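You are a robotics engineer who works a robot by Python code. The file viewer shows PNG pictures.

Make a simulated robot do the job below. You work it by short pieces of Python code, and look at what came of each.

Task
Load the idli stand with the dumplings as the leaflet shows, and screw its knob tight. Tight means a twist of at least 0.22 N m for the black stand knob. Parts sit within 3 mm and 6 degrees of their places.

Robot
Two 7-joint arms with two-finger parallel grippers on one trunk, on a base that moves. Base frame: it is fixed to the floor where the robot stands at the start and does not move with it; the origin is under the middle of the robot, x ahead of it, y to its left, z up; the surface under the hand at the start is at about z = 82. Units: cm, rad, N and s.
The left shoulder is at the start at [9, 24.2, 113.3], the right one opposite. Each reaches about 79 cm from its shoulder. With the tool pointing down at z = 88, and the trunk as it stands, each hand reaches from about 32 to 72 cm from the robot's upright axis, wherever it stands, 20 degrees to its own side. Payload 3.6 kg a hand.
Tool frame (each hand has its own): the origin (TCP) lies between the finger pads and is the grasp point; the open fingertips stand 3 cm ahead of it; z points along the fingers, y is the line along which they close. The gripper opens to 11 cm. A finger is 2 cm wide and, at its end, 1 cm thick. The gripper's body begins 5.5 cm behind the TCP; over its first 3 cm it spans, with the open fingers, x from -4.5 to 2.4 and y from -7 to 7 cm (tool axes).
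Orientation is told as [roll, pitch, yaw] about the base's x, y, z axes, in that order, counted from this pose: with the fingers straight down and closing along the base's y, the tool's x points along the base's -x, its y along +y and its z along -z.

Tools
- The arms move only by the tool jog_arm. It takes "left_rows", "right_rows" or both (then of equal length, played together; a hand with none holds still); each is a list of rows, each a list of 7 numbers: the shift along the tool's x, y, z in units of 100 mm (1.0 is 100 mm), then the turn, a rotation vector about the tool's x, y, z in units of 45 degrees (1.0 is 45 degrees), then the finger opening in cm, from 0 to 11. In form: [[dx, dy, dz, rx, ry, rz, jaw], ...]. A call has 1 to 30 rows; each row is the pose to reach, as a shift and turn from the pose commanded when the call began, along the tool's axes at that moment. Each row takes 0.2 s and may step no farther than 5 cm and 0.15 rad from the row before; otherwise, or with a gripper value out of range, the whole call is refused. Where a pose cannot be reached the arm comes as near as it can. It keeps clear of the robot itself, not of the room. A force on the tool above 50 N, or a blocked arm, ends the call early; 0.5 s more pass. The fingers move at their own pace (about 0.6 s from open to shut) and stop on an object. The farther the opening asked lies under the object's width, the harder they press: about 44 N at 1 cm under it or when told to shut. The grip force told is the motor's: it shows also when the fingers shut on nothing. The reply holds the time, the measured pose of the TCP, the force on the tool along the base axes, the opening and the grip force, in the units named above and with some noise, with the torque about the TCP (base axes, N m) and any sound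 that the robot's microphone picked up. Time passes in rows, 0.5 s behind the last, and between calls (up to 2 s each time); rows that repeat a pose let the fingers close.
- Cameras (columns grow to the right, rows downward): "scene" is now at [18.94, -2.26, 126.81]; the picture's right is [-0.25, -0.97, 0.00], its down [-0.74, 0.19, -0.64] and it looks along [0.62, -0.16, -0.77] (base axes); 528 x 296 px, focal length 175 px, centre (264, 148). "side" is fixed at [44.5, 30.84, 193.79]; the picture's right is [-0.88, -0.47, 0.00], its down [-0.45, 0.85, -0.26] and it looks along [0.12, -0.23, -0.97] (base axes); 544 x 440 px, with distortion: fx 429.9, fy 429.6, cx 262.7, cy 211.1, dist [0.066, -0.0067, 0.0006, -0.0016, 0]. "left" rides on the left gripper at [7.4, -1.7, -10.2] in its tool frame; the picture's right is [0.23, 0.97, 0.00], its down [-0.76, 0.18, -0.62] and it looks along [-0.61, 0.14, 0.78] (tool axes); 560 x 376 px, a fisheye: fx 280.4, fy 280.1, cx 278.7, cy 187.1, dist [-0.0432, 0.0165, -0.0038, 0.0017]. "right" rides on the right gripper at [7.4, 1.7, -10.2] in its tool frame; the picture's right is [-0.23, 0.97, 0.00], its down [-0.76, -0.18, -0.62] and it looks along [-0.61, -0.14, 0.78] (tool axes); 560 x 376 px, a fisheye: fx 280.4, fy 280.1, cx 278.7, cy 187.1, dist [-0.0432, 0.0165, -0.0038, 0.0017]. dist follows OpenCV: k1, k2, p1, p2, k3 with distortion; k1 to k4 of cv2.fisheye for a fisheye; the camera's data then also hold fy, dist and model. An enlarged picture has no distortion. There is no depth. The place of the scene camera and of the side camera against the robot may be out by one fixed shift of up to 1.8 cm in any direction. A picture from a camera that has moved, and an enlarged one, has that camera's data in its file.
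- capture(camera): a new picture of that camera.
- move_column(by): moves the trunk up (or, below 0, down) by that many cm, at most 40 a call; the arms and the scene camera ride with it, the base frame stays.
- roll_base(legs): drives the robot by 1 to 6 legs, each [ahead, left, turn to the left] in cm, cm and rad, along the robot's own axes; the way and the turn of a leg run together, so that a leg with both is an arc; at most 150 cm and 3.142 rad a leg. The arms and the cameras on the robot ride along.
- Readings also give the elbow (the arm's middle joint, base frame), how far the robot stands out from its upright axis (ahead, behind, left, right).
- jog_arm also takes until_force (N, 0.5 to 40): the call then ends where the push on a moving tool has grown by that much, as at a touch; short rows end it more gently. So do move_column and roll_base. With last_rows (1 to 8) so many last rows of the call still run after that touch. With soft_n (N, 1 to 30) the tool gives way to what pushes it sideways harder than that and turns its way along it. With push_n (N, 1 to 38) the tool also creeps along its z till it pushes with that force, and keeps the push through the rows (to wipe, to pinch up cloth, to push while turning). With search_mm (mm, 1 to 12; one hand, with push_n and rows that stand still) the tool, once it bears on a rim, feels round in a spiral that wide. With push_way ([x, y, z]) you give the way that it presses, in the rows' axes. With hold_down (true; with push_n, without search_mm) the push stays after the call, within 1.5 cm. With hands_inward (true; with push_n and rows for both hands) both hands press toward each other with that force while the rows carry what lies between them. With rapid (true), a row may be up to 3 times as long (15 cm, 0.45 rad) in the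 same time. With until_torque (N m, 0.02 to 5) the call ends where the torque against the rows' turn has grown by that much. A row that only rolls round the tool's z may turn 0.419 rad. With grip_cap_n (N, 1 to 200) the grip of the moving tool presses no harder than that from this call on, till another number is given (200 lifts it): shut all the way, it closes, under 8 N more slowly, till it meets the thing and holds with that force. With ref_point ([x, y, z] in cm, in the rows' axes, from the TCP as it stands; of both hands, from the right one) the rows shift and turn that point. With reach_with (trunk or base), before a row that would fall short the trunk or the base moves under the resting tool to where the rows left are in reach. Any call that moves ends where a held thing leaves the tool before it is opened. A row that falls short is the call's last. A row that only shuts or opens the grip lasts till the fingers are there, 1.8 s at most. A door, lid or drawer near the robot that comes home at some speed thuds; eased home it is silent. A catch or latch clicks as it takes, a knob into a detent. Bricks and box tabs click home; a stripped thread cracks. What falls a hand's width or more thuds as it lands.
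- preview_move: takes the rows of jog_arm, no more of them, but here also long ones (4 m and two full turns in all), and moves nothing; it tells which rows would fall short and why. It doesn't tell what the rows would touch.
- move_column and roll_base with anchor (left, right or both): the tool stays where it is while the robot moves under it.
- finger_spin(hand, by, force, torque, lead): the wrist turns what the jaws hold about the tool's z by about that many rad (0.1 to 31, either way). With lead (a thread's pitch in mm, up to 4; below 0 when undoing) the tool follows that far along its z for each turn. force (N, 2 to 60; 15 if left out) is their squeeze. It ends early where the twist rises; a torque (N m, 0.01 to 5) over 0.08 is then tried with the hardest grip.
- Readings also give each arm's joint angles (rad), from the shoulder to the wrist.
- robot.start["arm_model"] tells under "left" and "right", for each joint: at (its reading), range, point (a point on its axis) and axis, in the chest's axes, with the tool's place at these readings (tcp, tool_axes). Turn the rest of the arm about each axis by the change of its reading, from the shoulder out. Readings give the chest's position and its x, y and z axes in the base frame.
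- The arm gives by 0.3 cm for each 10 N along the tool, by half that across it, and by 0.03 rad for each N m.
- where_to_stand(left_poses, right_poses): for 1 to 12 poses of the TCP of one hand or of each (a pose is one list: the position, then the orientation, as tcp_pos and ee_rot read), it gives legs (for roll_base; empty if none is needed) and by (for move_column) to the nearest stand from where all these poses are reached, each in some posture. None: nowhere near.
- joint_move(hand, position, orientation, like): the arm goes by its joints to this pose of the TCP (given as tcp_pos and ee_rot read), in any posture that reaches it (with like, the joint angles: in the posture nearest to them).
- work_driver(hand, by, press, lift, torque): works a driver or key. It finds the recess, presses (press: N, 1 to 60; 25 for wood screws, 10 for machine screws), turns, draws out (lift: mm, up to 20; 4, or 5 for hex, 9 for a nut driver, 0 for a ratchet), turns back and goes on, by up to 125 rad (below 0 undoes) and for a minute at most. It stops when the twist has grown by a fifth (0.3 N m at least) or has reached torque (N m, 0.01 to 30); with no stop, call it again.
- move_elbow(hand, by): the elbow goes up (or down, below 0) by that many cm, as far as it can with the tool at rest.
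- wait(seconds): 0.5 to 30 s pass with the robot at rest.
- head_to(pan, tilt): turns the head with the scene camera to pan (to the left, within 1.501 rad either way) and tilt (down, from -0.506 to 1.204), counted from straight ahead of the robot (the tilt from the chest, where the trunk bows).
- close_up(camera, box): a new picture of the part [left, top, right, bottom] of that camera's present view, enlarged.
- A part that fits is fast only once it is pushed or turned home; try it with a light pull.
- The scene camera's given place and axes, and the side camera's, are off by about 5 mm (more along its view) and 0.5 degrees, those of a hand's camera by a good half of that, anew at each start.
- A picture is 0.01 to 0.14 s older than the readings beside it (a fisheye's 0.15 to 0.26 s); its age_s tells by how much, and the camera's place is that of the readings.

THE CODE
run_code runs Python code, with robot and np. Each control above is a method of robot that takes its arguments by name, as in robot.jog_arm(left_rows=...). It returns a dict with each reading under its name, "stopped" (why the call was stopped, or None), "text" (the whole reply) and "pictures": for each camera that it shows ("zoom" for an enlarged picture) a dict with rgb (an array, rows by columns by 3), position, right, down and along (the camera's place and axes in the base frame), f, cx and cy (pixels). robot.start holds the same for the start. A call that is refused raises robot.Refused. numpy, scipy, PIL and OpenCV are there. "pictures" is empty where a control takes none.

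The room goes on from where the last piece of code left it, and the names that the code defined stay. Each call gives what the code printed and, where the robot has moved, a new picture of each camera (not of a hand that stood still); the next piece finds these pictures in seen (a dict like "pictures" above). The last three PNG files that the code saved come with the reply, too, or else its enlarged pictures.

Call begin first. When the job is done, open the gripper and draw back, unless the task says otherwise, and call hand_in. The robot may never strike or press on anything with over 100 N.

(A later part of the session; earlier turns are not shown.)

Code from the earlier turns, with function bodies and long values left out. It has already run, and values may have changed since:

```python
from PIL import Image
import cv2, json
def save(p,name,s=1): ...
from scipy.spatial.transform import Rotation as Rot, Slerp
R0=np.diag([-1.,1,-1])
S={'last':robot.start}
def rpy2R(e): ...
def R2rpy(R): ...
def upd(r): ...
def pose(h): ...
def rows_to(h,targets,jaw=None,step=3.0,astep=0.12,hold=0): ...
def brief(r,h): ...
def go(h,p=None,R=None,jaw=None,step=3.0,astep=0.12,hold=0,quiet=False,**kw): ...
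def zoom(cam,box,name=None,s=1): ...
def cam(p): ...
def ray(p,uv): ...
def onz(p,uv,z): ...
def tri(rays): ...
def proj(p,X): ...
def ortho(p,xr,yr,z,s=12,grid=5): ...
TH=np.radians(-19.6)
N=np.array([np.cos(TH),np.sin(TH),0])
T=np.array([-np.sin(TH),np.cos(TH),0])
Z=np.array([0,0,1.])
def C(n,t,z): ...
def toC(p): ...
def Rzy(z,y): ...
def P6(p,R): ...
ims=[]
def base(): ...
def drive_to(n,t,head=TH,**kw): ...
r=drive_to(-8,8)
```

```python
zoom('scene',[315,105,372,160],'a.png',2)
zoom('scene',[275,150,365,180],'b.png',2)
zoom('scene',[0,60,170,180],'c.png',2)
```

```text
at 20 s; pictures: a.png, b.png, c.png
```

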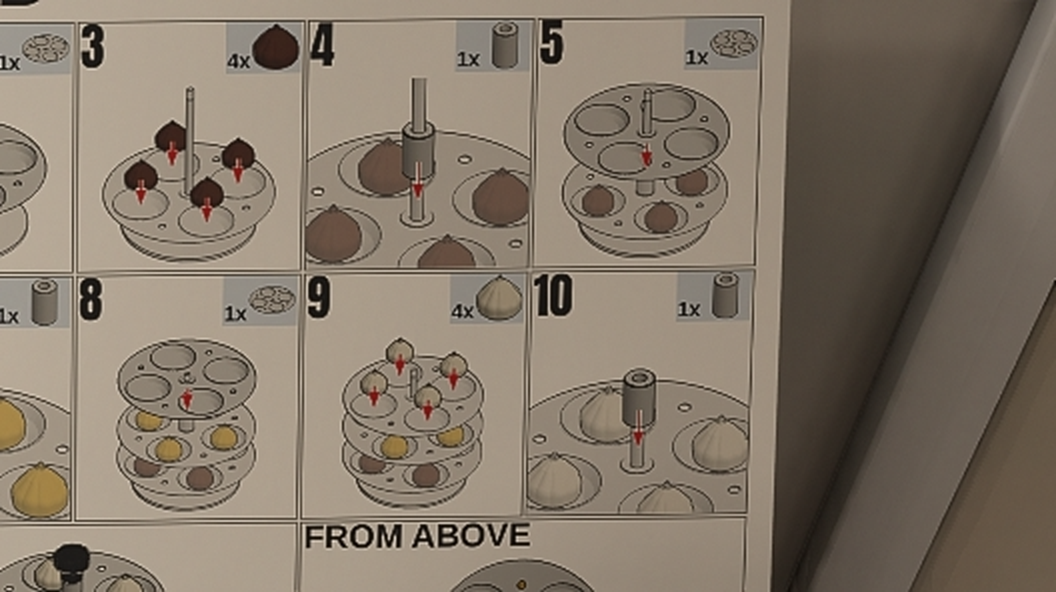

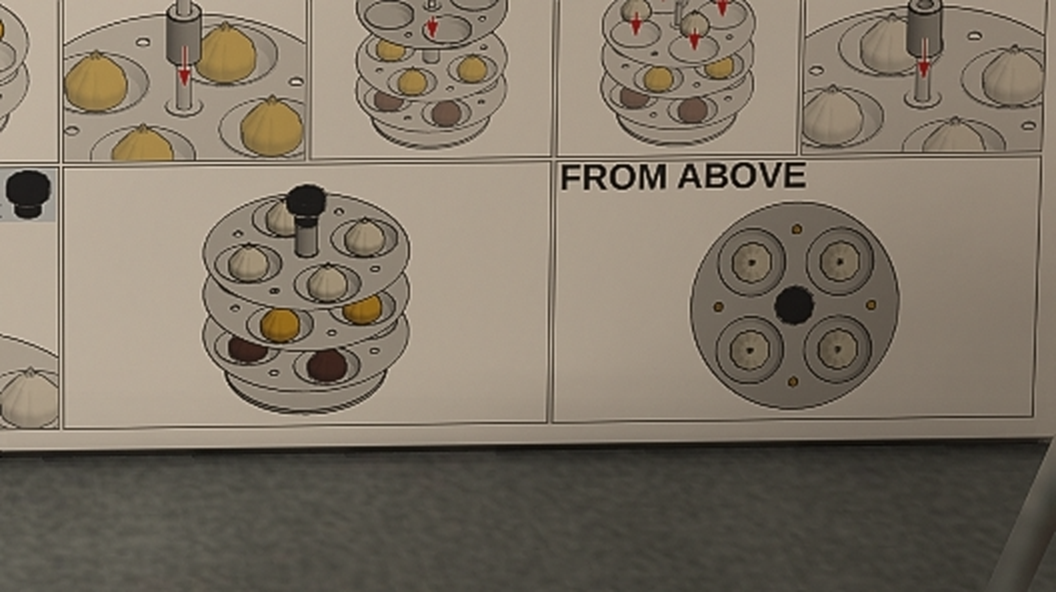

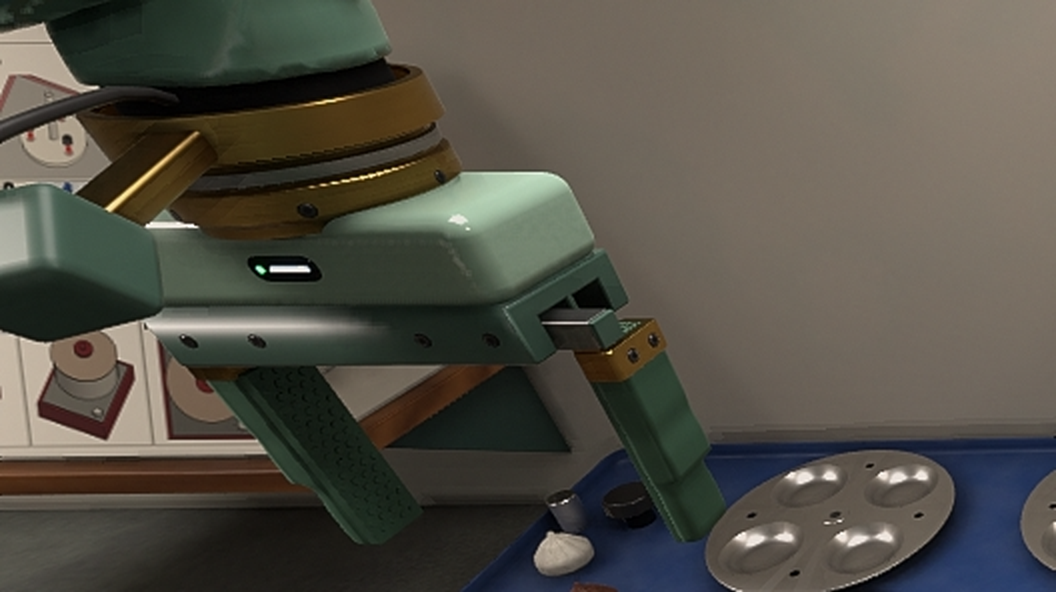

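```python
from scipy.optimize import least_squares
AM=robot.start['arm_model']
def chest():
    l=S['last']; return np.array(l['chest position']),np.array(l['chest axes']).T
def rodr(a,t):
    K=np.array([[0,-a[2],a[1]],[a[2],0,-a[0]],[-a[1],a[0],0]]); return np.eye(3)+np.sin(t)*K+(1-np.cos(t))*K@K
def fk(h,q,ch=None,full=False):
    m=AM[h]; cp,cR=ch or chest(); R=np.eye(3); t=np.zeros(3); pts=[]; ax=[]
    for i in range(7):
        a=np.array(m['axis'][i]); a=a/np.linalg.norm(a); p=np.array(m['point'][i])
        pts.append(cp+cR@(R@p+t)); ax.append(cR@R@a)
        Ri=rodr(a,q[i]-m['at'][i]); t=R@(p-Ri@p)+t; R=R@Ri
    P=cp+cR@(R@np.array(m['tcp'])+t); RR=cR@R@np.array(m['tool_axes']).T
    return (P,RR,np.array(pts),np.array(ax)) if full else (P,RR)
def qnow(h): return np.array(S['last'][h+'_joint angles'])
def ik(h,p,R,q0,ch=None,w=0.02,it=60):
    rg=np.array(AM[h]['range']); q=np.array(q0,float); mid=rg.mean(1); half=(rg[:,1]-rg[:,0])/2
    for k in range(it):
        P,RR,pts,ax=fk(h,q,ch,True)
        e=np.r_[(p-P)/20,Rot.from_matrix(R@RR.T).as_rotvec()]
        J=np.vstack([np.cross(ax,P-pts).T/20,ax.T]); Jp=J.T@np.linalg.inv(J@J.T+1e-3*np.eye(6))
        u=(q-mid)/half; g=-u**7/half
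        dq=Jp@e+(np.eye(7)-Jp@J)@g*(w*20 if k<it-10 else 0)
        dq*=min(1,0.3/(np.abs(dq).max()+1e-9)); q=np.clip(q+dq,rg[:,0],rg[:,1])
    P,RR=fk(h,q,ch); err=np.linalg.norm(P-p)+20*Rot.from_matrix(R@RR.T).magnitude()
    return q,err,float(np.min(np.minimum(q-rg[:,0],rg[:,1]-q)))
def iks(h,p,R,ch=None,n=24,show=True):
    rg=np.array(AM[h]['range']); out=[]; rs=np.random.RandomState(0)
    for i in range(n):
        q,e,m=ik(h,p,R,qnow(h) if i==0 else rg[:,0]+rs.rand(7)*(rg[:,1]-rg[:,0]),ch,it=90)
        if e<0.2 and all(np.abs(q-o[0]).max()>0.4 for o in out): out.append((q,m))
    out.sort(key=lambda o:-o[1])
    if show:
        for q,m in out[:6]:
            pts=fk(h,q,ch,True)[2]; print('  q',q,'margin %.2f'%m,'elbow',toC(pts[3]).round(0),'wrist',toC(pts[5]).round(0))
    return out
for h in('left','right'): print(fk(h,qnow(h))[0],pose(h)[0])
for h in('left','right'):
  for s in(1,-1):
    for p in (C(38.5,20.8,84),C(36.5,-19.7,103)):
        print(h,s,toC(p)); iks(h,p,Rzy(N,s*Z),n=14)
z=zoom('left',[110,50,230,150],'a.png'); print(cam(z),cam(seen['left']))
```

```text
[ 47.504  21.419 111.088] [ 47.54  21.22 111.19]
[ 16.51  -31.374 114.692] [ 16.68 -31.45 114.79]
left 1 [38.5 20.8 84. ]
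  q [-0.082  0.19  -0.527  2.018 -1.194 -0.675 -0.042] margin 0.49 elbow [-5. 36. 83.] wrist [19. 21. 84.]
  q [ 0.923  0.642 -1.777  2.019 -0.304 -1.95   0.897] margin 0.49 elbow [19. 48. 94.] wrist [19. 21. 84.]
  q [ 0.369  0.585 -1.123  2.019  1.577  1.385  2.767] margin 0.24 elbow [ 7. 47. 87.] wrist [19. 21. 84.]
  q [-0.259 -0.326 -0.141  2.018  0.009 -0.022 -1.923] margin 0.08 elbow [-9. 22. 86.] wrist [19. 21. 84.]
  q [-0.264 -0.359 -0.118  2.019 -2.101  0.047  0.133] margin 0.04 elbow [-9. 21. 87.] wrist [19. 21. 84.]
left 1 [ 36.5 -19.7 103. ]
left -1 [38.5 20.8 84. ]
  q [ 0.76   0.656 -1.585  2.019 -0.459 -1.787 -2.402] margin 0.49 elbow [15. 48. 92.] wrist [19. 21. 84.]
  q [ 0.258  0.532 -0.988  2.019  1.581  1.252 -0.376] margin 0.49 elbow [ 5. 46. 86.] wrist [19. 21. 84.]
  q [-0.248 -0.258 -0.186  2.019 -1.262 -0.088  2.565] margin 0.14 elbow [-9. 24. 86.] wrist [19. 21. 84.]
  q [-0.261 -0.34  -0.131  2.019 -2.501  0.03  -2.588] margin 0.06 elbow [-9. 21. 86.] wrist [19. 21. 84.]
left -1 [ 36.5 -19.7 103. ]
right 1 [38.5 20.8 84. ]
  q [ 0.692 -0.201 -1.505  1.288 -0.541 -1.764 -2.555] margin 0.20 elbow [15. -8. 88.] wrist [20. 21. 84.]
  q [ 0.659 -0.204 -1.466  1.288  1.486  1.721 -0.501] margin 0.20 elbow [14. -7. 87.] wrist [20. 21. 84.]
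  q [ 0.314 -0.313 -1.049  1.288  1.208  1.251 -0.405] margin 0.09 elbow [ 6. -5. 85.] wrist [20. 21. 84.]
right 1 [ 36.5 -19.7 103. ]
right -1 [38.5 20.8 84. ]
  q [ 0.678 -0.202 -1.488  1.288  1.499  1.746  2.638] margin 0.20 elbow [15. -8. 88.] wrist [20. 21. 84.]
  q [ 0.535 -0.226 -1.318  1.289 -0.826 -1.56   0.437] margin 0.18 elbow [11. -7. 86.] wrist [20. 21. 84.]
right -1 [ 36.5 -19.7 103. ]
{'position': array([ 40.08,  22.34, 121.39]), 'right': array([0.123, 0.992, 0.001]), 'down': array([ 0.777, -0.097,  0.621]), 'along': array([ 0.617, -0.076, -0.783]), 'f': 917.6, 'cx': 721.9, 'cy': 635.4, 'age_s': 0.238} {'position': array([ 40.08,  22.34, 121.39]), 'right': array([0.123, 0.992, 0.001]), 'down': array([ 0.777, -0.097,  0.621]), 'along': array([ 0.617, -0.076, -0.783]), 'f': 280.4, 'cx': 278.7, 'cy': 187.1, 'fy': 280.1, 'dist': array([-0.043,  0.017, -0.004,  0.002]), 'model': 'fisheye', 'age_s': 0.238}
at 20 s; pictures: a.png
```

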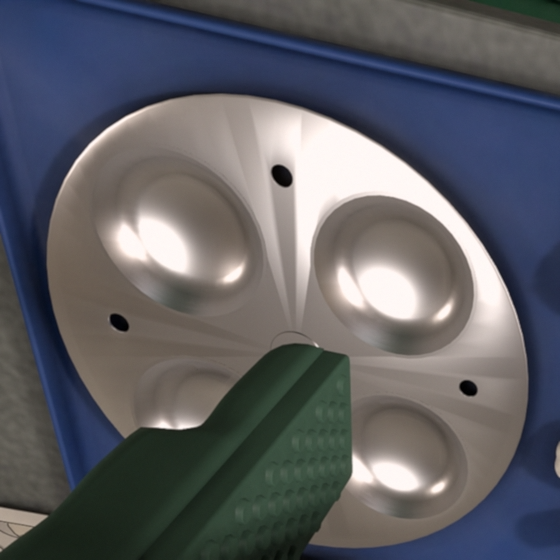

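```python
SZ={'scene':(528,296),'side':(544,440),'left':(560,376),'right':(560,376)}
def cap(c): return robot.capture(camera=c)['pictures'][c]
def zoom_at(c,X,half=None,full=None,cm=None):
    full=full or cap(c); X=np.array(X,float)
    if (X-full['position'])@full['along']<=0: return None
    u,v=proj(full,X)[0]; W,H=SZ[c]
    if cm is not None: half=max(cm*full['f']/np.linalg.norm(X-full['position']),12)
    if half is None: half=min(W,H)/12
    if not(3<u<W-3 and 3<v<H-3): return None
    return zoom(c,[max(0,u-half),max(0,v-half),min(W,u+half),min(H,v+half)])
def dark_blob(z,X,dia=0.75,tol=1.5):
    g=np.asarray(z['rgb']).astype('float32')[...,:2].mean(2); uv=proj(z,X)[0]
    s=z['f']/((np.array(X)-z['position'])@z['along']); best=None
    g=cv2.GaussianBlur(g,(0,0),0.8)
    for th in (25,35,50,65):
        n,lab,st,ce=cv2.connectedComponentsWithStats((g<th).astype('uint8'))
        for i in range(1,n):
            a=st[i,4]/(np.pi*(dia*s/2)**2); d=np.linalg.norm(ce[i]-uv)/s
            if 0.25<a<2.2 and d<tol and (best is None or d<best[0]): best=(d,ce[i],lab==i)
        if best: break
    if best is None: return None
    m=best[2].astype('uint8'); k=np.ones((3,3),'uint8')
    it=max(2,int(0.08*s)); ring=(cv2.dilate(m,k,iterations=2*it)>0)&~(cv2.dilate(m,k,iterations=it)>0)
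    lo=np.median(g[m>0]); hi=np.median(g[ring])
    if hi<lo+25: return None
    mm=(cv2.dilate(m,k,iterations=it)>0)&(g<(lo+hi)/2)
    ys,xs=np.nonzero(mm); return np.array([xs.mean(),ys.mean()])
HOLES=np.array([[60.03,0.9,84.4],[51.17,-3.44,84.4],[46.85,5.34,84.4],[55.72,9.74,84.4]])
OBS=[]
def observe(c,tiles):
    full=cap(c); n=0
    for i,X in enumerate(HOLES):
        z=zoom_at(c,X,full=full)
        if z is None: continue
        uv=dark_blob(z,X,tol=2.0)
        if uv is None: continue
        OBS.append((c,i,cam(z),uv,len(tiles))); n+=1
        im=np.ascontiguousarray(z['rgb']).astype('uint8').copy(); cv2.drawMarker(im,tuple(int(round(a)) for a in uv),(255,0,0),cv2.MARKER_CROSS,8)
        tiles.append(cv2.getRectSubPix(im,(100,100),tuple(float(a) for a in uv)))
    return n
def sheet(tiles,name,w=10):
    t=list(tiles)+[np.zeros_like(tiles[0])]*((-len(tiles))%w)
    Image.fromarray(np.vstack([np.hstack(t[i:i+w]) for i in range(0,len(t),w)])).save(name)
def Rdown(yaw=0,tilt=0,roll=0):
    # yaw in counter frame (deg); tilt>0: fingers lean toward the camera side (tool +x); 
    return Rot.from_euler('z',TH+np.radians(yaw)).as_matrix()@R0@Rot.from_euler('yx',[np.radians(tilt),np.radians(roll)]).as_matrix()
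tiles=[]
for (n,t,zz,yw,tl) in [(50,23,105,0,0),(50,22,94,0,0),(47,29,96,-35,0),(50,17,96,35,0),(54,24,100,0,20),(42,24,97,0,-20),(50,29,100,-70,10)]:
    r=go('left',C(n,t,zz),Rdown(yw,tl)); upd(robot.wait(seconds=0.5)); print(observe('left',tiles))
sheet(tiles,'a.png')
```

```text
left pos [54.82, 5.23, 104.94] rot [0.0, -0.001, -0.344] F [0.1, 0.6, -0.5] T [0.0, -0.03, 0.02] w 11.0 gf 0.0 stop None
    left joints allow a turn about the tool's z of: [5.061, -1.92]
3
left pos [54.44, 3.82, 94.24] rot [0.0, -0.003, -0.344] F [-0.3, 0.1, -0.1] T [0.02, 0.01, -0.04] w 11.0 gf 0.0 stop None
    left joints allow a turn about the tool's z of: [4.887, -1.92]
3
left pos [54.22, 11.63, 95.82] rot [-0.005, 0.002, -0.949] F [-0.1, 0.9, 0.4] T [-0.01, 0.03, -0.02] w 11.0 gf 0.1 stop None
    left joints allow a turn about the tool's z of: [4.363, -2.618]
3
left pos [52.4, -0.78, 96.3] rot [-0.001, 0.004, 0.266] F [-0.5, 0.6, 0.0] T [-0.02, 0.01, 0.02] w 11.0 gf 0.0 stop None
    left joints allow a turn about the tool's z of: [5.585, -1.396]
4
left pos [58.79, 4.36, 99.89] rot [0.0, 0.35, -0.344] F [-0.3, 0.1, 0.5] T [-0.02, 0.01, 0.0] w 11.0 gf 0.0 stop None
    left joints allow a turn about the tool's z of: [4.538, -1.745]
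4
left pos [47.7, 8.79, 97.05] rot [0.0, -0.354, -0.34] F [0.6, -0.8, -0.2] T [-0.02, 0.0, 0.0] w 11.0 gf 0.0 stop None
    left joints allow a turn about the tool's z of: [5.061, -1.047]
4
left pos [56.76, 10.34, 99.84] rot [-0.006, 0.17, -1.564] F [-0.2, 1.3, 0.0] T [-0.02, 0.02, -0.01] w 11.0 gf 0.1 stop None
    left joints allow a turn about the tool's z of: [3.84, -3.142]
3
at 38 s; pictures: scene, left, side, a.png
```

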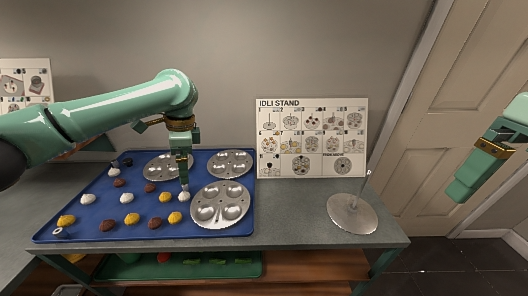

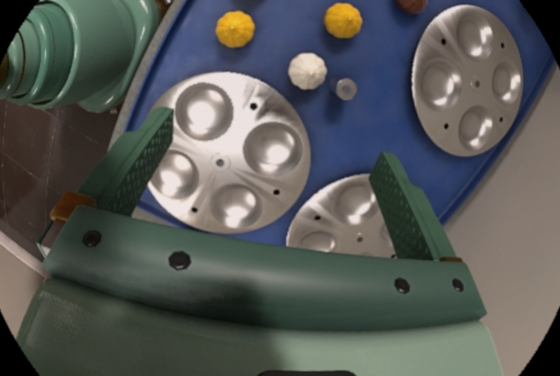

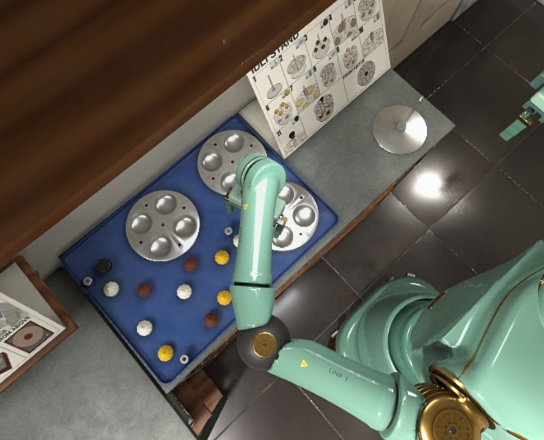

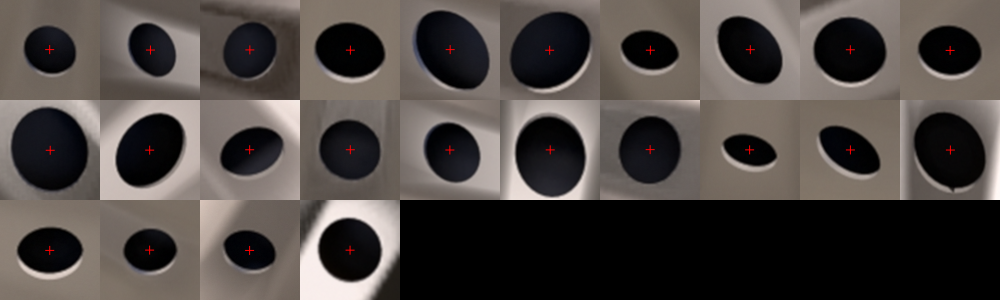

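```python
CAL={c:np.zeros(6) for c in SZ}
def corr(p,x):
    q=dict(p); A=np.stack([p['right'],p['down'],p['along']],1).astype(float)
    U,_,Vt=np.linalg.svd(A); A=U@Vt
    q['position']=np.array(p['position'])+A@x[:3]; B=A@Rot.from_rotvec(x[3:]).as_matrix()
    q['right'],q['down'],q['along']=B.T; return q
def bundle(cs):
    ob=[o for o in OBS if o[0] in cs]
    def res(x):
        H=x[:12].reshape(4,3); out=[]
        for c,i,z,uv,_ in ob:
            k=cs.index(c); q=corr(z,x[12+6*k:18+6*k]); o,d=ray(q,uv); out+=list(np.cross(H[i]-o,d))
        for k in range(len(cs)): out+=list(x[12+6*k:15+6*k]*0.02)+list(x[15+6*k:18+6*k]*1.0)
        return np.array(out)
    s=least_squares(res,np.r_[HOLES.ravel(),np.zeros(6*len(cs))],loss='soft_l1',f_scale=0.05)
    e=np.linalg.norm(s.fun[:3*len(ob)].reshape(-1,3),axis=1); print('res',e.round(2))
    for k,c in enumerate(cs): CAL[c]=s.x[12+6*k:18+6*k]; print(c,CAL[c][:3],np.degrees(CAL[c][3:]))
    return s.x[:12].reshape(4,3)
HOLES=bundle(['left']); print(HOLES,HOLES.mean(0),np.linalg.norm(HOLES-HOLES.mean(0),axis=1))
go('left',C(42,50,106),Rdown(0))
R=Rdown(40); print(robot.preview_move(right_rows=rows_to('right',[(C(40,-10,114),Rdown(10)),(C(48,17,103),R)],step=10,astep=0.3))['text'])
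```

```text
res [0.03 0.07 0.06 0.06 0.06 0.08 0.06 0.04 0.07 0.01 0.05 0.03 0.06 0.04 0.02 0.06 0.05 0.02 0.03 0.02 0.02 0.04 0.05 0.02]
left [ 0.073 -0.178  1.171] [ 0.076 -0.152  0.358]
[[59.525  0.781 83.39 ]
 [50.674 -3.521 83.425]
 [46.408  5.296 83.526]
 [55.217  9.606 83.442]] [52.956  3.04  83.446] [6.947 6.947 6.926 6.944]
left pos [56.45, 33.11, 105.93] rot [-0.001, -0.002, -0.345] F [0.2, -0.1, 0.9] T [0.02, -0.01, -0.01] w 11.0 gf 0.0 stop None
    left joints allow a turn about the tool's z of: [4.712, -1.92]
right hand would fall short: row 4, 5, 6 (row 4: joint 7 at its end (1 is at the shoulder); short by 3.0 cm and 0.052 rad; another posture of the arm reaches the last pose; with reach_with the robot looks for a place from which the rows are in reach)
at 41 s; pictures: scene, left, side
```

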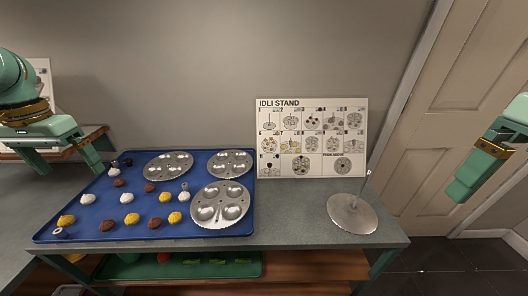

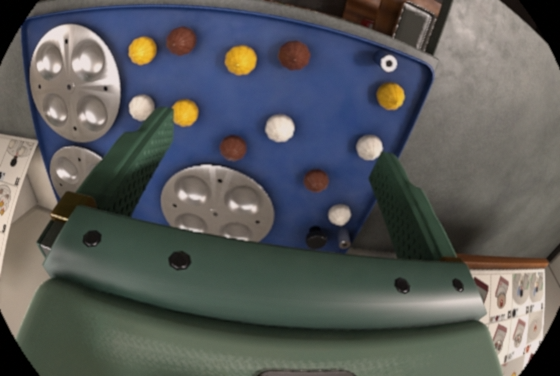

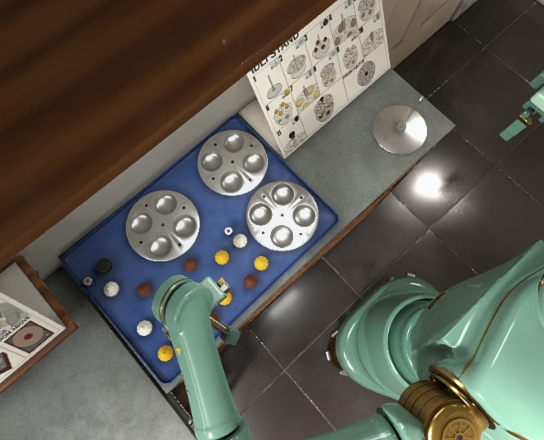

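```python
print(qnow('right'),qnow('left'))
for p,R in((C(38,-5,112),Rdown(0)),(C(48,17,100),Rdown(40)),(C(45,-19,108),Rdown(0))):
    print(toC(p)); iks('right',p,R,n=20)
```

```text
[ 2.939  1.18  -2.182  2.168 -1.745  2.215 -3.009] [ 2.122  1.169 -1.702  1.587  2.494 -2.208  1.21 ]
[ 38.  -5. 112.]
  q [ 2.318  0.543 -1.742  1.758 -1.728  1.966 -2.615] margin 0.39 elbow [ 24. -30. 129.] wrist [ 38.  -5. 131.]
[ 48.  17. 100.]
  q [ 1.795 -0.295 -1.395  0.695  2.183 -2.104  0.995] margin 0.11 elbow [ 30.  -5. 116.] wrist [ 48.  17. 119.]
[ 45. -19. 108.]
  q [ 2.115  0.791 -1.675  1.575  2.554 -2.128  1.511] margin 0.31 elbow [ 23. -37. 122.] wrist [ 45. -19. 127.]
  q [-0.796  2.399  1.12   1.575  2.585 -1.871  1.313] margin 0.17 elbow [ 22. -36. 127.] wrist [ 45. -19. 127.]
at 41 s; pictures: none, as the robot has not moved
```

```python
go('left',C(40,42,112),Rdown(0))
drive_to(-14,28)
r=upd(robot.move_column(by=8)); print(r['text'])
for s in (1,-1):
  for p in (C(22,18,104),C(26,20.8,84),C(39,20.8,83.5),C(36,10,104)):
    print(s,toC(p)); iks('right',p,Rzy(N,s*Z),n=16)
```

```text
left pos [51.96, 26.08, 112.13] rot [0.003, -0.005, -0.345] F [-0.4, 0.4, 0.7] T [0.0, 0.02, 0.01] w 11.0 gf 0.1 stop None
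    left joints allow a turn about the tool's z of: [4.712, -1.92]
base [-13.944  27.326] -0.356 None
time_s: 45.6
left_tcp_pos: [53.25, 46.61, 120.02]
left_ee_rot: [0.001, 0.003, -0.346]
left_wrist_force: [0.6, -0.1, 0.7]
left_torque: [-0.02, 0.02, -0.03]
left_grip_width: 11.0
left_grip_force: 0.0
left_joint angles: [2.288, 0.97, -1.876, 1.587, 2.686, -2.206, 1.384]
left_elbow: [34.4, 67.75, 132.4]
right_tcp_pos: [17.81, -11.0, 122.67]
right_ee_rot: [0.0, 0.001, -0.354]
right_wrist_force: [0.0, -0.8, 0.6]
right_torque: [-0.01, 0.01, -0.01]
right_grip_width: 11.0
right_grip_force: 0.0
right_joint angles: [2.962, 1.066, -2.386, 2.091, -1.627, 2.03, -3.009]
right_elbow: [-9.32, -21.4, 137.45]
trunk travel left (down, up): [-33.7, 42.6]
robot x, y, heading: [-3.97, 30.39, -0.356]
stands out: [53.2, 30.4, 55.5, 58.2]
chest position: [0.11, 28.96, 122.42]
chest axes: [[0.931, -0.3455, -0.1179], [0.3479, 0.9375, 0.0001], [0.1105, -0.0411, 0.993]]
head pan, tilt: [0.0, 0.599]
1 [ 22.  18. 104.]
  q [-0.22   0.167 -0.811  2.448  1.659  1.011 -0.982] margin 0.07 elbow [-16.   0.  92.] wrist [  3.  18. 104.]
  q [ 0.116  0.4   -1.093  2.448  1.521  1.497 -0.972] margin 0.07 elbow [-7. -7. 92.] wrist [  3.  18. 104.]
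  q [ 0.788  0.513 -1.691  2.448 -0.144 -2.339 -2.52 ] margin 0.06 elbow [  9. -10. 100.] wrist [  3.  18. 104.]
1 [26.  20.8 84. ]
  q [ 0.679  0.359 -1.82   1.666 -0.395 -2.    -2.13 ] margin 0.75 elbow [ 7. -5. 96.] wrist [ 7. 21. 84.]
  q [ 0.211  0.335 -1.214  1.666  1.304  1.398 -0.199] margin 0.74 elbow [-4. -5. 92.] wrist [ 7. 21. 84.]
  q [ 0.299  0.361 -1.329  1.666 -0.926 -1.514 -2.485] margin 0.52 elbow [-2. -5. 93.] wrist [ 7. 21. 84.]
  q [-0.194  0.026 -0.627  1.666 -1.773 -0.749 -2.659] margin 0.34 elbow [-15.   4.  92.] wrist [ 7. 21. 84.]
1 [39.  20.8 83.5]
  q [ 0.782  0.269 -1.636  1.323  1.712  1.55   0.004] margin 0.67 elbow [11. -3. 98.] wrist [20. 21. 84.]
  q [ 0.899  0.251 -1.824  1.323 -0.333 -1.678 -2.096] margin 0.65 elbow [ 13.  -2. 100.] wrist [20. 21. 84.]
  q [ 0.487  0.219 -1.163  1.323  1.513  1.194 -0.011] margin 0.62 elbow [ 4. -1. 94.] wrist [20. 21. 84.]
  q [ 0.583  0.251 -1.322  1.323 -0.819 -1.32  -2.415] margin 0.59 elbow [ 6. -2. 95.] wrist [20. 21. 84.]
  q [ 0.247  0.046 -0.725  1.323 -1.452 -0.817 -2.648] margin 0.35 elbow [-2.  4. 92.] wrist [20. 21. 84.]
1 [ 36.  10. 104.]
  q [ 0.406  0.617 -0.82   2.231  2.067  1.259 -0.714] margin 0.28 elbow [  1. -13.  97.] wrist [ 17.  10. 104.]
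  q [ 1.235  0.805 -1.771  2.231 -0.023 -1.822 -2.368] margin 0.28 elbow [ 13. -18. 111.] wrist [ 17.  10. 104.]
-1 [ 22.  18. 104.]
  q [-0.356  0.024 -0.706  2.448 -0.988 -0.777 -0.619] margin 0.07 elbow [-20.   4.  93.] wrist [  3.  18. 104.]
  q [ 0.11   0.397 -1.087  2.448  1.523  1.489  2.17 ] margin 0.07 elbow [-7. -7. 92.] wrist [  3.  18. 104.]
  q [-0.11   0.261 -0.9    2.448 -0.888 -1.181 -0.322] margin 0.07 elbow [-13.  -3.  92.] wrist [  3.  18. 104.]
  q [ 0.441  0.503 -1.38   2.448 -0.51  -1.898  0.207] margin 0.06 elbow [  1. -10.  95.] wrist [  3.  18. 104.]
-1 [26.  20.8 84. ]
  q [ 0.466  0.382 -1.545  1.667 -0.706 -1.727  0.791] margin 0.78 elbow [ 2. -6. 94.] wrist [ 7. 21. 84.]
  q [-0.054  0.18  -0.848  1.666 -1.446 -1.005  0.47 ] margin 0.58 elbow [-11.  -0.  91.] wrist [ 7. 21. 84.]
  q [-0.337 -0.247 -0.336  1.666  0.383  0.455 -2.518] margin 0.15 elbow [-19.  12.  94.] wrist [ 7. 21. 84.]
  q [ 0.541  0.38  -1.641  1.666  1.394  1.821  2.858] margin 0.14 elbow [ 4. -6. 95.] wrist [ 7. 21. 84.]
-1 [39.  20.8 83.5]
  q [ 0.738  0.27  -1.567  1.323 -0.585 -1.502  0.871] margin 0.67 elbow [10. -3. 97.] wrist [20. 21. 83.]
  q [ 0.312  0.11  -0.854  1.323 -1.297 -0.933  0.522] margin 0.51 elbow [-0.  2. 92.] wrist [20. 21. 83.]
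  q [ 0.077 -0.285 -0.226  1.323  0.529  0.402 -2.566] margin 0.12 elbow [-6. 12. 92.] wrist [20. 21. 83.]
-1 [ 36.  10. 104.]
  q [ 0.185  0.375 -0.534  2.231  2.192  0.996  2.205] margin 0.28 elbow [-4. -7. 93.] wrist [ 17.  10. 104.]
  q [ 0.063  0.121 -0.341  2.231 -0.345 -0.788 -0.819] margin 0.28 elbow [-7.  0. 91.] wrist [ 17.  10. 104.]
  q [ 0.998  0.817 -1.504  2.231 -0.14  -1.684  0.569] margin 0.28 elbow [ 10. -18. 107.] wrist [ 17.  10. 104.]
at 46 s; pictures: scene, right, left, side
```

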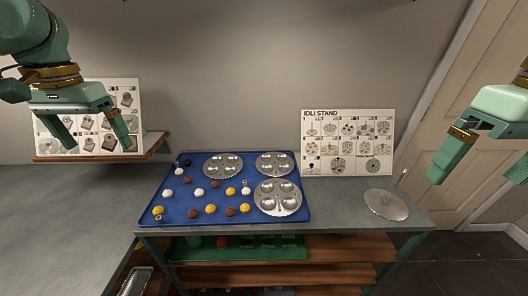

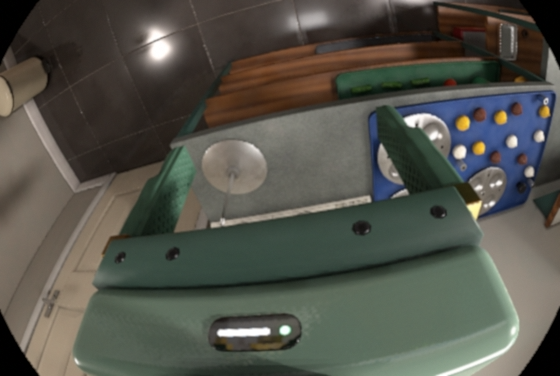

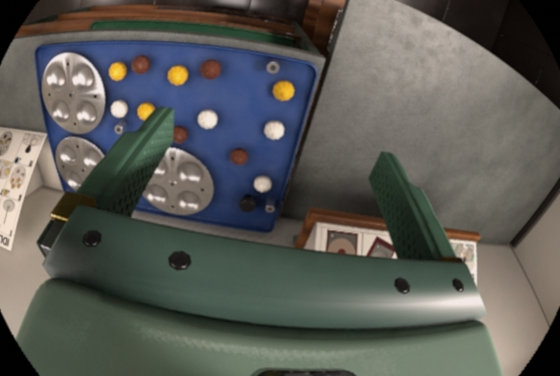

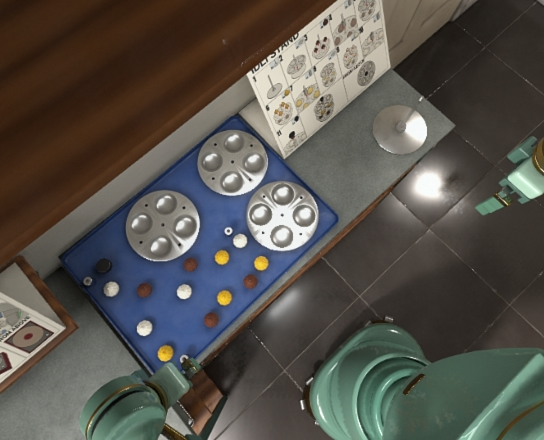

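```python
tiles=[]
print(observe('side',tiles),observe('scene',tiles))
go('right',C(36,5,112),Rdown(-20))
upd(robot.move_column(by=-8))
for (n,t,zz,yw,tl) in [(48,19,103,0,0),(49,19,94,0,0),(47,23,96,-40,0),(52,20,99,0,15),(42,19,97,0,-20),(49,24,98,-85,0),(46,22,96,-90,-15)]:
    r=go('right',C(n,t,zz),Rdown(yw,tl)); upd(robot.wait(seconds=0.5)); print(observe('right',tiles))
sheet(tiles,'a.png')
HOLES=bundle(['left','right']); print(HOLES,HOLES.mean(0),np.linalg.norm(HOLES-HOLES.mean(0),axis=1)); print(qnow('right'))
```

```text
4 4
right pos [35.25, -7.26, 112.16] rot [-0.003, 0.001, -0.695] F [0.4, -0.7, -0.4] T [-0.03, 0.0, -0.01] w 11.0 gf 0.0 stop None
    right joints allow a turn about the tool's z of: [5.934, -0.524]
right pos [51.73, 1.92, 103.01] rot [-0.003, 0.001, -0.343] F [-0.4, -0.9, -0.3] T [0.0, 0.0, 0.02] w 11.0 gf 0.0 stop None
    right joints allow a turn about the tool's z of: [6.109, 0.0]
4
right pos [52.39, 1.31, 93.68] rot [0.005, 0.003, -0.344] F [-0.1, 0.5, 0.3] T [-0.01, 0.02, -0.07] w 11.0 gf 0.1 stop None
    right joints allow a turn about the tool's z of: [6.109, 0.0]
4
right pos [52.1, 6.04, 96.08] rot [0.001, 0.005, -1.035] F [0.1, 0.8, 1.3] T [0.01, 0.0, 0.0] w 11.0 gf 0.1 stop None
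    right joints allow a turn about the tool's z of: [5.236, -0.873]
4
right pos [53.88, 3.72, 97.7] rot [-0.022, 0.131, -0.697] F [0.0, 0.6, 0.4] T [0.0, 0.03, 0.01] w 11.0 gf 0.0 stop None
    right hand out of reach, approached as far as the arm can: row 4 (row 4: joint 7 at its end (1 is at the shoulder); short by 0.5 cm and 0.052 rad) | right joints allow a turn about the tool's z of: [6.109, 0.0]
4
right pos [45.91, 3.62, 97.04] rot [-0.004, -0.358, -0.34] F [-0.1, -0.4, 0.7] T [-0.01, -0.04, 0.03] w 11.0 gf 0.1 stop None
    right joints allow a turn about the tool's z of: [5.585, -0.873]
4
right pos [54.36, 6.31, 97.99] rot [0.0, 0.0, -1.822] F [-0.3, 0.8, 0.3] T [0.02, 0.0, -0.01] w 11.0 gf 0.0 stop None
    right joints allow a turn about the tool's z of: [4.538, -1.396]
4
right pos [50.52, 5.3, 95.92] rot [0.001, -0.263, -1.919] F [0.0, 0.8, 0.2] T [0.03, -0.02, -0.01] w 11.0 gf 0.1 stop None
    right joints allow a turn about the tool's z of: [4.363, -1.571]
3
res [0.02 0.05 0.04 0.09 0.12 0.13 0.08 0.05 0.06 0.01 0.06 0.04 0.04 0.04 0.02 0.03 0.03 0.02 0.03 0.01 0.05 0.01 0.03 0.02 0.02 0.06 0.04 0.06 0.04 0.04 0.04
 0.05 0.04 0.06 0.05 0.05 0.12 0.1  0.17 0.09 0.06 0.02 0.03 0.02 0.02 0.03 0.05 0.03 0.06 0.02 0.01]
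left [-0.027 -0.313  0.785] [-0.301  0.019  0.18 ]
right [-0.01   0.494 -0.424] [ 0.319 -0.099 -0.3  ]
[[59.503  0.706 83.438]
 [50.585 -3.682 83.428]
 [46.209  5.221 83.504]
 [55.124  9.618 83.463]] [52.855  2.966 83.458] [7.021 7.025 7.018 7.028]
[ 2.009 -0.087 -2.131  0.895 -1.742  1.817 -1.288]
at 65 s; pictures: scene, right, left, side, a.png
```

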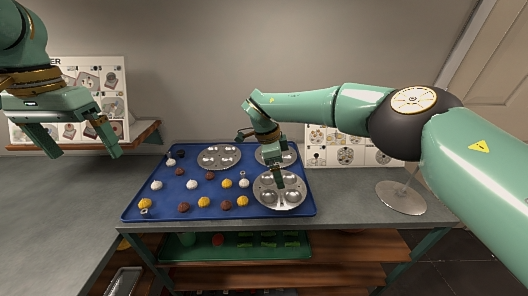

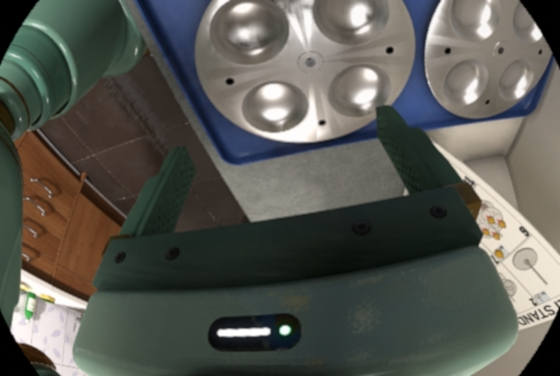

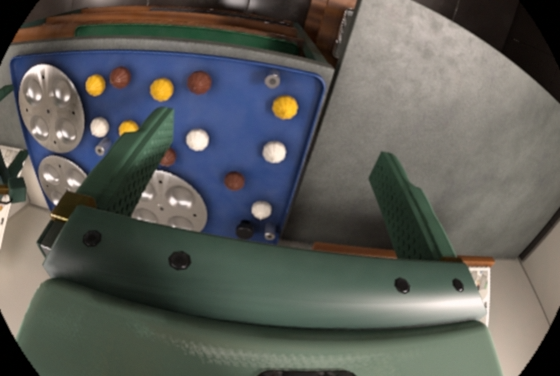

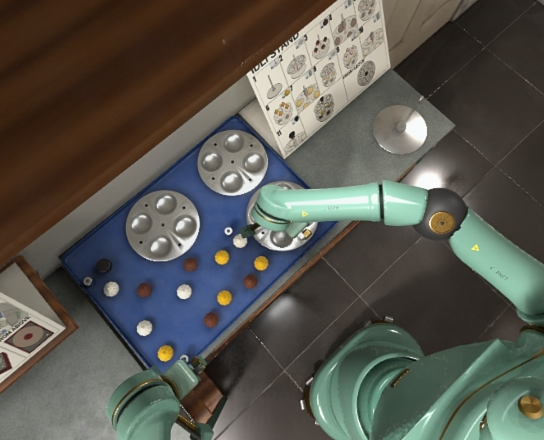

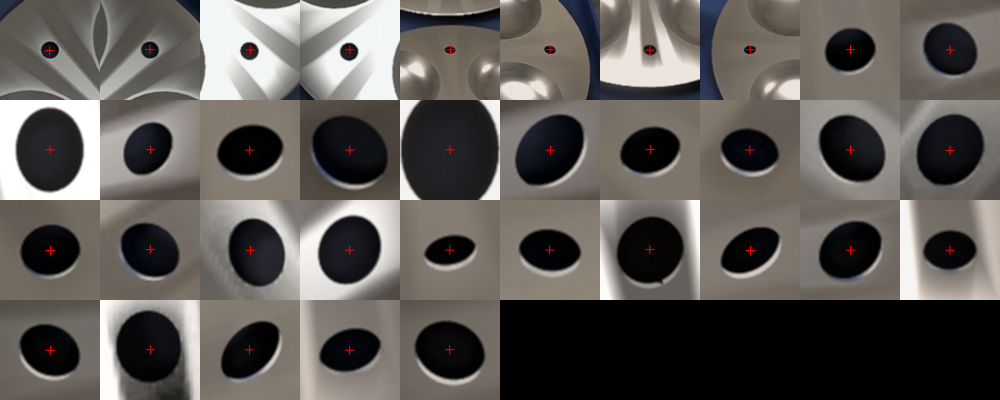

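```python
go('right',C(34,10,104),Rdown(-90))
upd(robot.move_column(by=8))
RH=Rzy(N,Z)
for tgt in (C(26,10,100),):
    print(robot.preview_move(right_rows=rows_to('right',[(tgt,RH)],step=4,astep=0.14))['text'])
    iks('right',tgt,RH,n=16)
print(qnow('right'))
```

```text
right pos [35.22, -1.8, 104.08] rot [0.005, 0.003, -1.911] F [-0.2, 1.0, 0.1] T [0.03, -0.02, 0.01] w 11.0 gf 0.0 stop None
    right joints allow a turn about the tool's z of: [4.014, -1.92]
right hand would fall short: row 7, 8, 9, 10, 11, 12 (row 7: joint 4, 5 at its end (1 is at the shoulder); short by 1.0 cm and 0.105 rad; another posture of the arm reaches the last pose; with reach_with the robot looks for a place from which the rows are in reach)
  q [-0.282  0.283 -0.448  2.382  1.959  0.716 -0.781] margin 0.13 elbow [-17.  -4.  93.] wrist [  7.  10. 100.]
  q [ 0.074  0.692 -0.881  2.382  1.708  1.29  -0.588] margin 0.13 elbow [ -7. -15.  97.] wrist [  7.  10. 100.]
  q [ 0.807  0.855 -1.683  2.383 -0.332 -1.94  -2.431] margin 0.13 elbow [  6. -19. 105.] wrist [  7.  10. 100.]
  q [-0.464 -0.369 -0.107  2.382 -2.813  0.347 -2.427] margin 0.03 elbow [-21.  15.  97.] wrist [  7.  10. 100.]
[ 2.107  0.625 -1.866  1.721 -1.798  1.791 -1.112]
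at 68 s; pictures: scene, right, left, side
```

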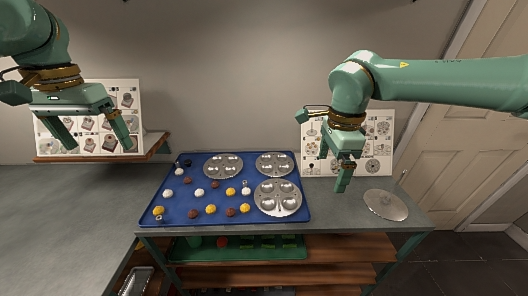

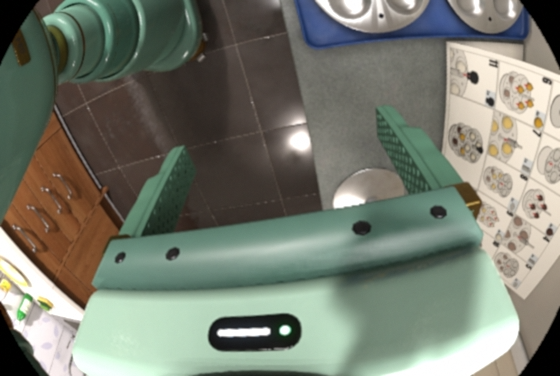

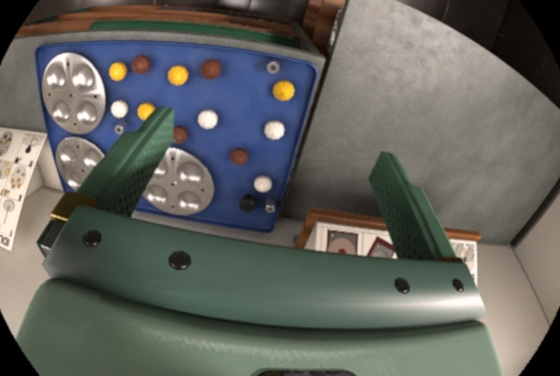

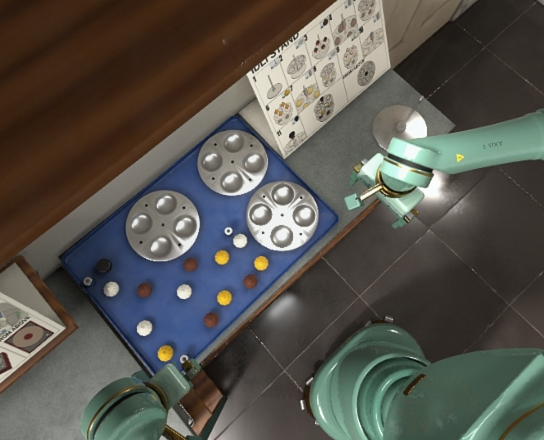

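```python
def jpath(h,q1,n=8):
    q0=qnow(h)
    for t in np.linspace(0,1,n+1):
        P,R,pts,_=fk(h,q0+(q1-q0)*t,full=True); print('   tcp',toC(P).round(0),'wrist',toC(pts[5]).round(0),'elbow',toC(pts[3]).round(0))
def jmove(h,p,R,like):
    r=upd(robot.joint_move(hand=h,position=[float(x) for x in p],orientation=[float(x) for x in R2rpy(R)],like=[float(x) for x in like])); brief(r,h); print(qnow(h)); return r
drive_to(-32,28)
tgt=C(18,12,102)
q,e,m=ik('right',tgt,RH,[0.5,0.6,-1.1,2.0,1.7,1.4,-0.4]); print(q,e,m); jpath('right',q)
jmove('right',tgt,RH,q)
```

```text
base [-32.222  28.067] -0.354 None
[ 0.572  0.681 -1.068  2.162  1.969  1.391 -0.562] 5.35381746200594e-14 0.35157121387033374
   tcp [ 16.  11. 112.] wrist [ 16.  11. 131.] elbow [ -2. -12. 133.]
   tcp [  6.  18. 110.] wrist [ 15.  12. 126.] elbow [ -0. -12. 128.]
   tcp [ -1.  22. 114.] wrist [ 14.  13. 121.] elbow [  0. -13. 123.]
   tcp [ -4.  23. 121.] wrist [ 12.  13. 116.] elbow [ -0. -13. 118.]
   tcp [ -0.  22. 127.] wrist [ 10.  14. 113.] elbow [ -2. -13. 114.]
   tcp [  7.  18. 128.] wrist [  7.  14. 109.] elbow [ -4. -13. 109.]
   tcp [ 14.  15. 123.] wrist [  5.  13. 106.] elbow [ -6. -13. 105.]
   tcp [ 18.  13. 114.] wrist [  2.  13. 104.] elbow [-10. -14. 102.]
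   tcp [ 18.  12. 102.] wrist [ -1.  12. 102.] elbow [-14. -14. 100.]
right pos [21.01, 5.23, 101.96] rot [1.568, 0.004, -1.912] F [-0.4, -0.5, 0.2] T [-0.01, 0.01, 0.01] w 11.0 gf 0.0 stop None
[ 1.145  0.757 -1.724  2.162 -0.087 -1.792 -2.388]
at 75 s; pictures: scene, right, left, side
```

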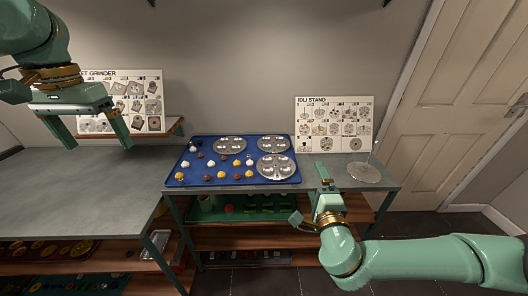

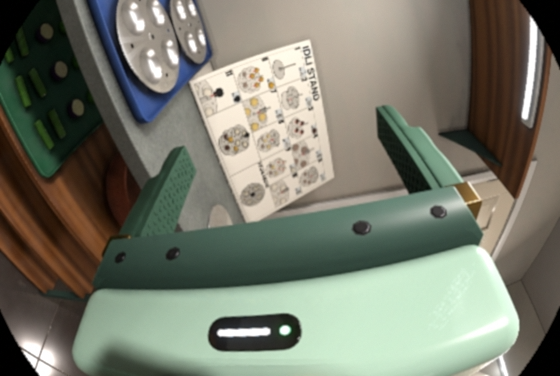

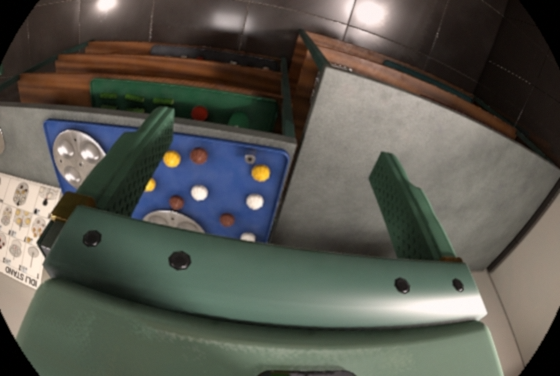

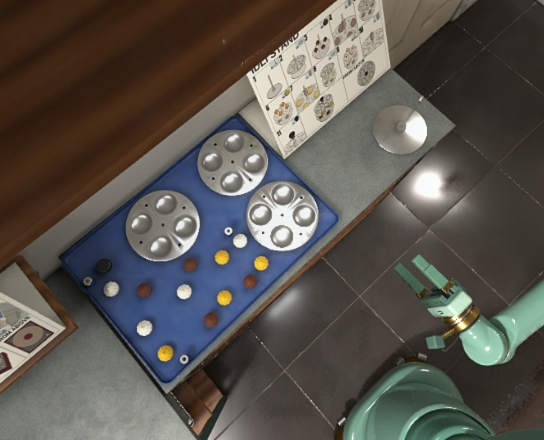

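```python
go('right',C(12,18,84),RH)
drive_to(-17,28)
go('right',C(28,14,82.2),RH)
upd(robot.wait(seconds=0.5))
def look(c,X,cm,name=None,s=1,rot=0):
    z=zoom_at(c,X,cm=cm)
    if z is None: print('not in view',c); return None
    z=corr(z,CAL[c])
    if name:
        im=Image.fromarray(np.ascontiguousarray(np.rot90(z['rgb'],rot)).astype('uint8'))
        im.resize((int(im.width*s),int(im.height*s)),Image.LANCZOS).save(name)
    return z
PC=HOLES.mean(0); print(toC(PC))
z1=look('right',PC,11,'a.png',2,rot=1); z2=look('right',PC-8*N,4,'b.png',2,rot=1); print(cam(z1),cam(z2),z1['rgb'].shape)
```

```text
right pos [17.43, 13.09, 84.06] rot [1.576, -0.003, -1.915] F [-0.5, 0.1, 0.4] T [0.03, 0.01, -0.01] w 11.0 gf 0.0 stop None
    right joints allow a turn about the tool's z of: [5.585, -1.745]
base [-17.08   28.141] -0.36 None
right pos [30.89, 3.9, 82.2] rot [1.573, -0.003, -1.916] F [0.2, 0.1, -1.1] T [0.04, 0.01, 0.0] w 11.0 gf 0.0 stop None
    right joints allow a turn about the tool's z of: [5.411, -1.745]
[48.798 20.524 83.458]
{'position': array([23.199, 14.336, 83.702]), 'right': array([-0.071, -0.209,  0.975]), 'down': array([-0.841, -0.513, -0.172]), 'along': array([ 0.536, -0.833, -0.14 ]), 'f': 616.1, 'cx': 285.2, 'cy': 634.9, 'age_s': 0.177} {'position': array([23.199, 14.336, 83.702]), 'right': array([-0.071, -0.209,  0.975]), 'down': array([-0.841, -0.513, -0.172]), 'along': array([ 0.536, -0.833, -0.14 ]), 'f': 1318.9, 'cx': 292.8, 'cy': 1145.7, 'age_s': 0.177} (560, 560, 3)
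at 80 s; pictures: scene, right, left, side, a.png, b.png
```

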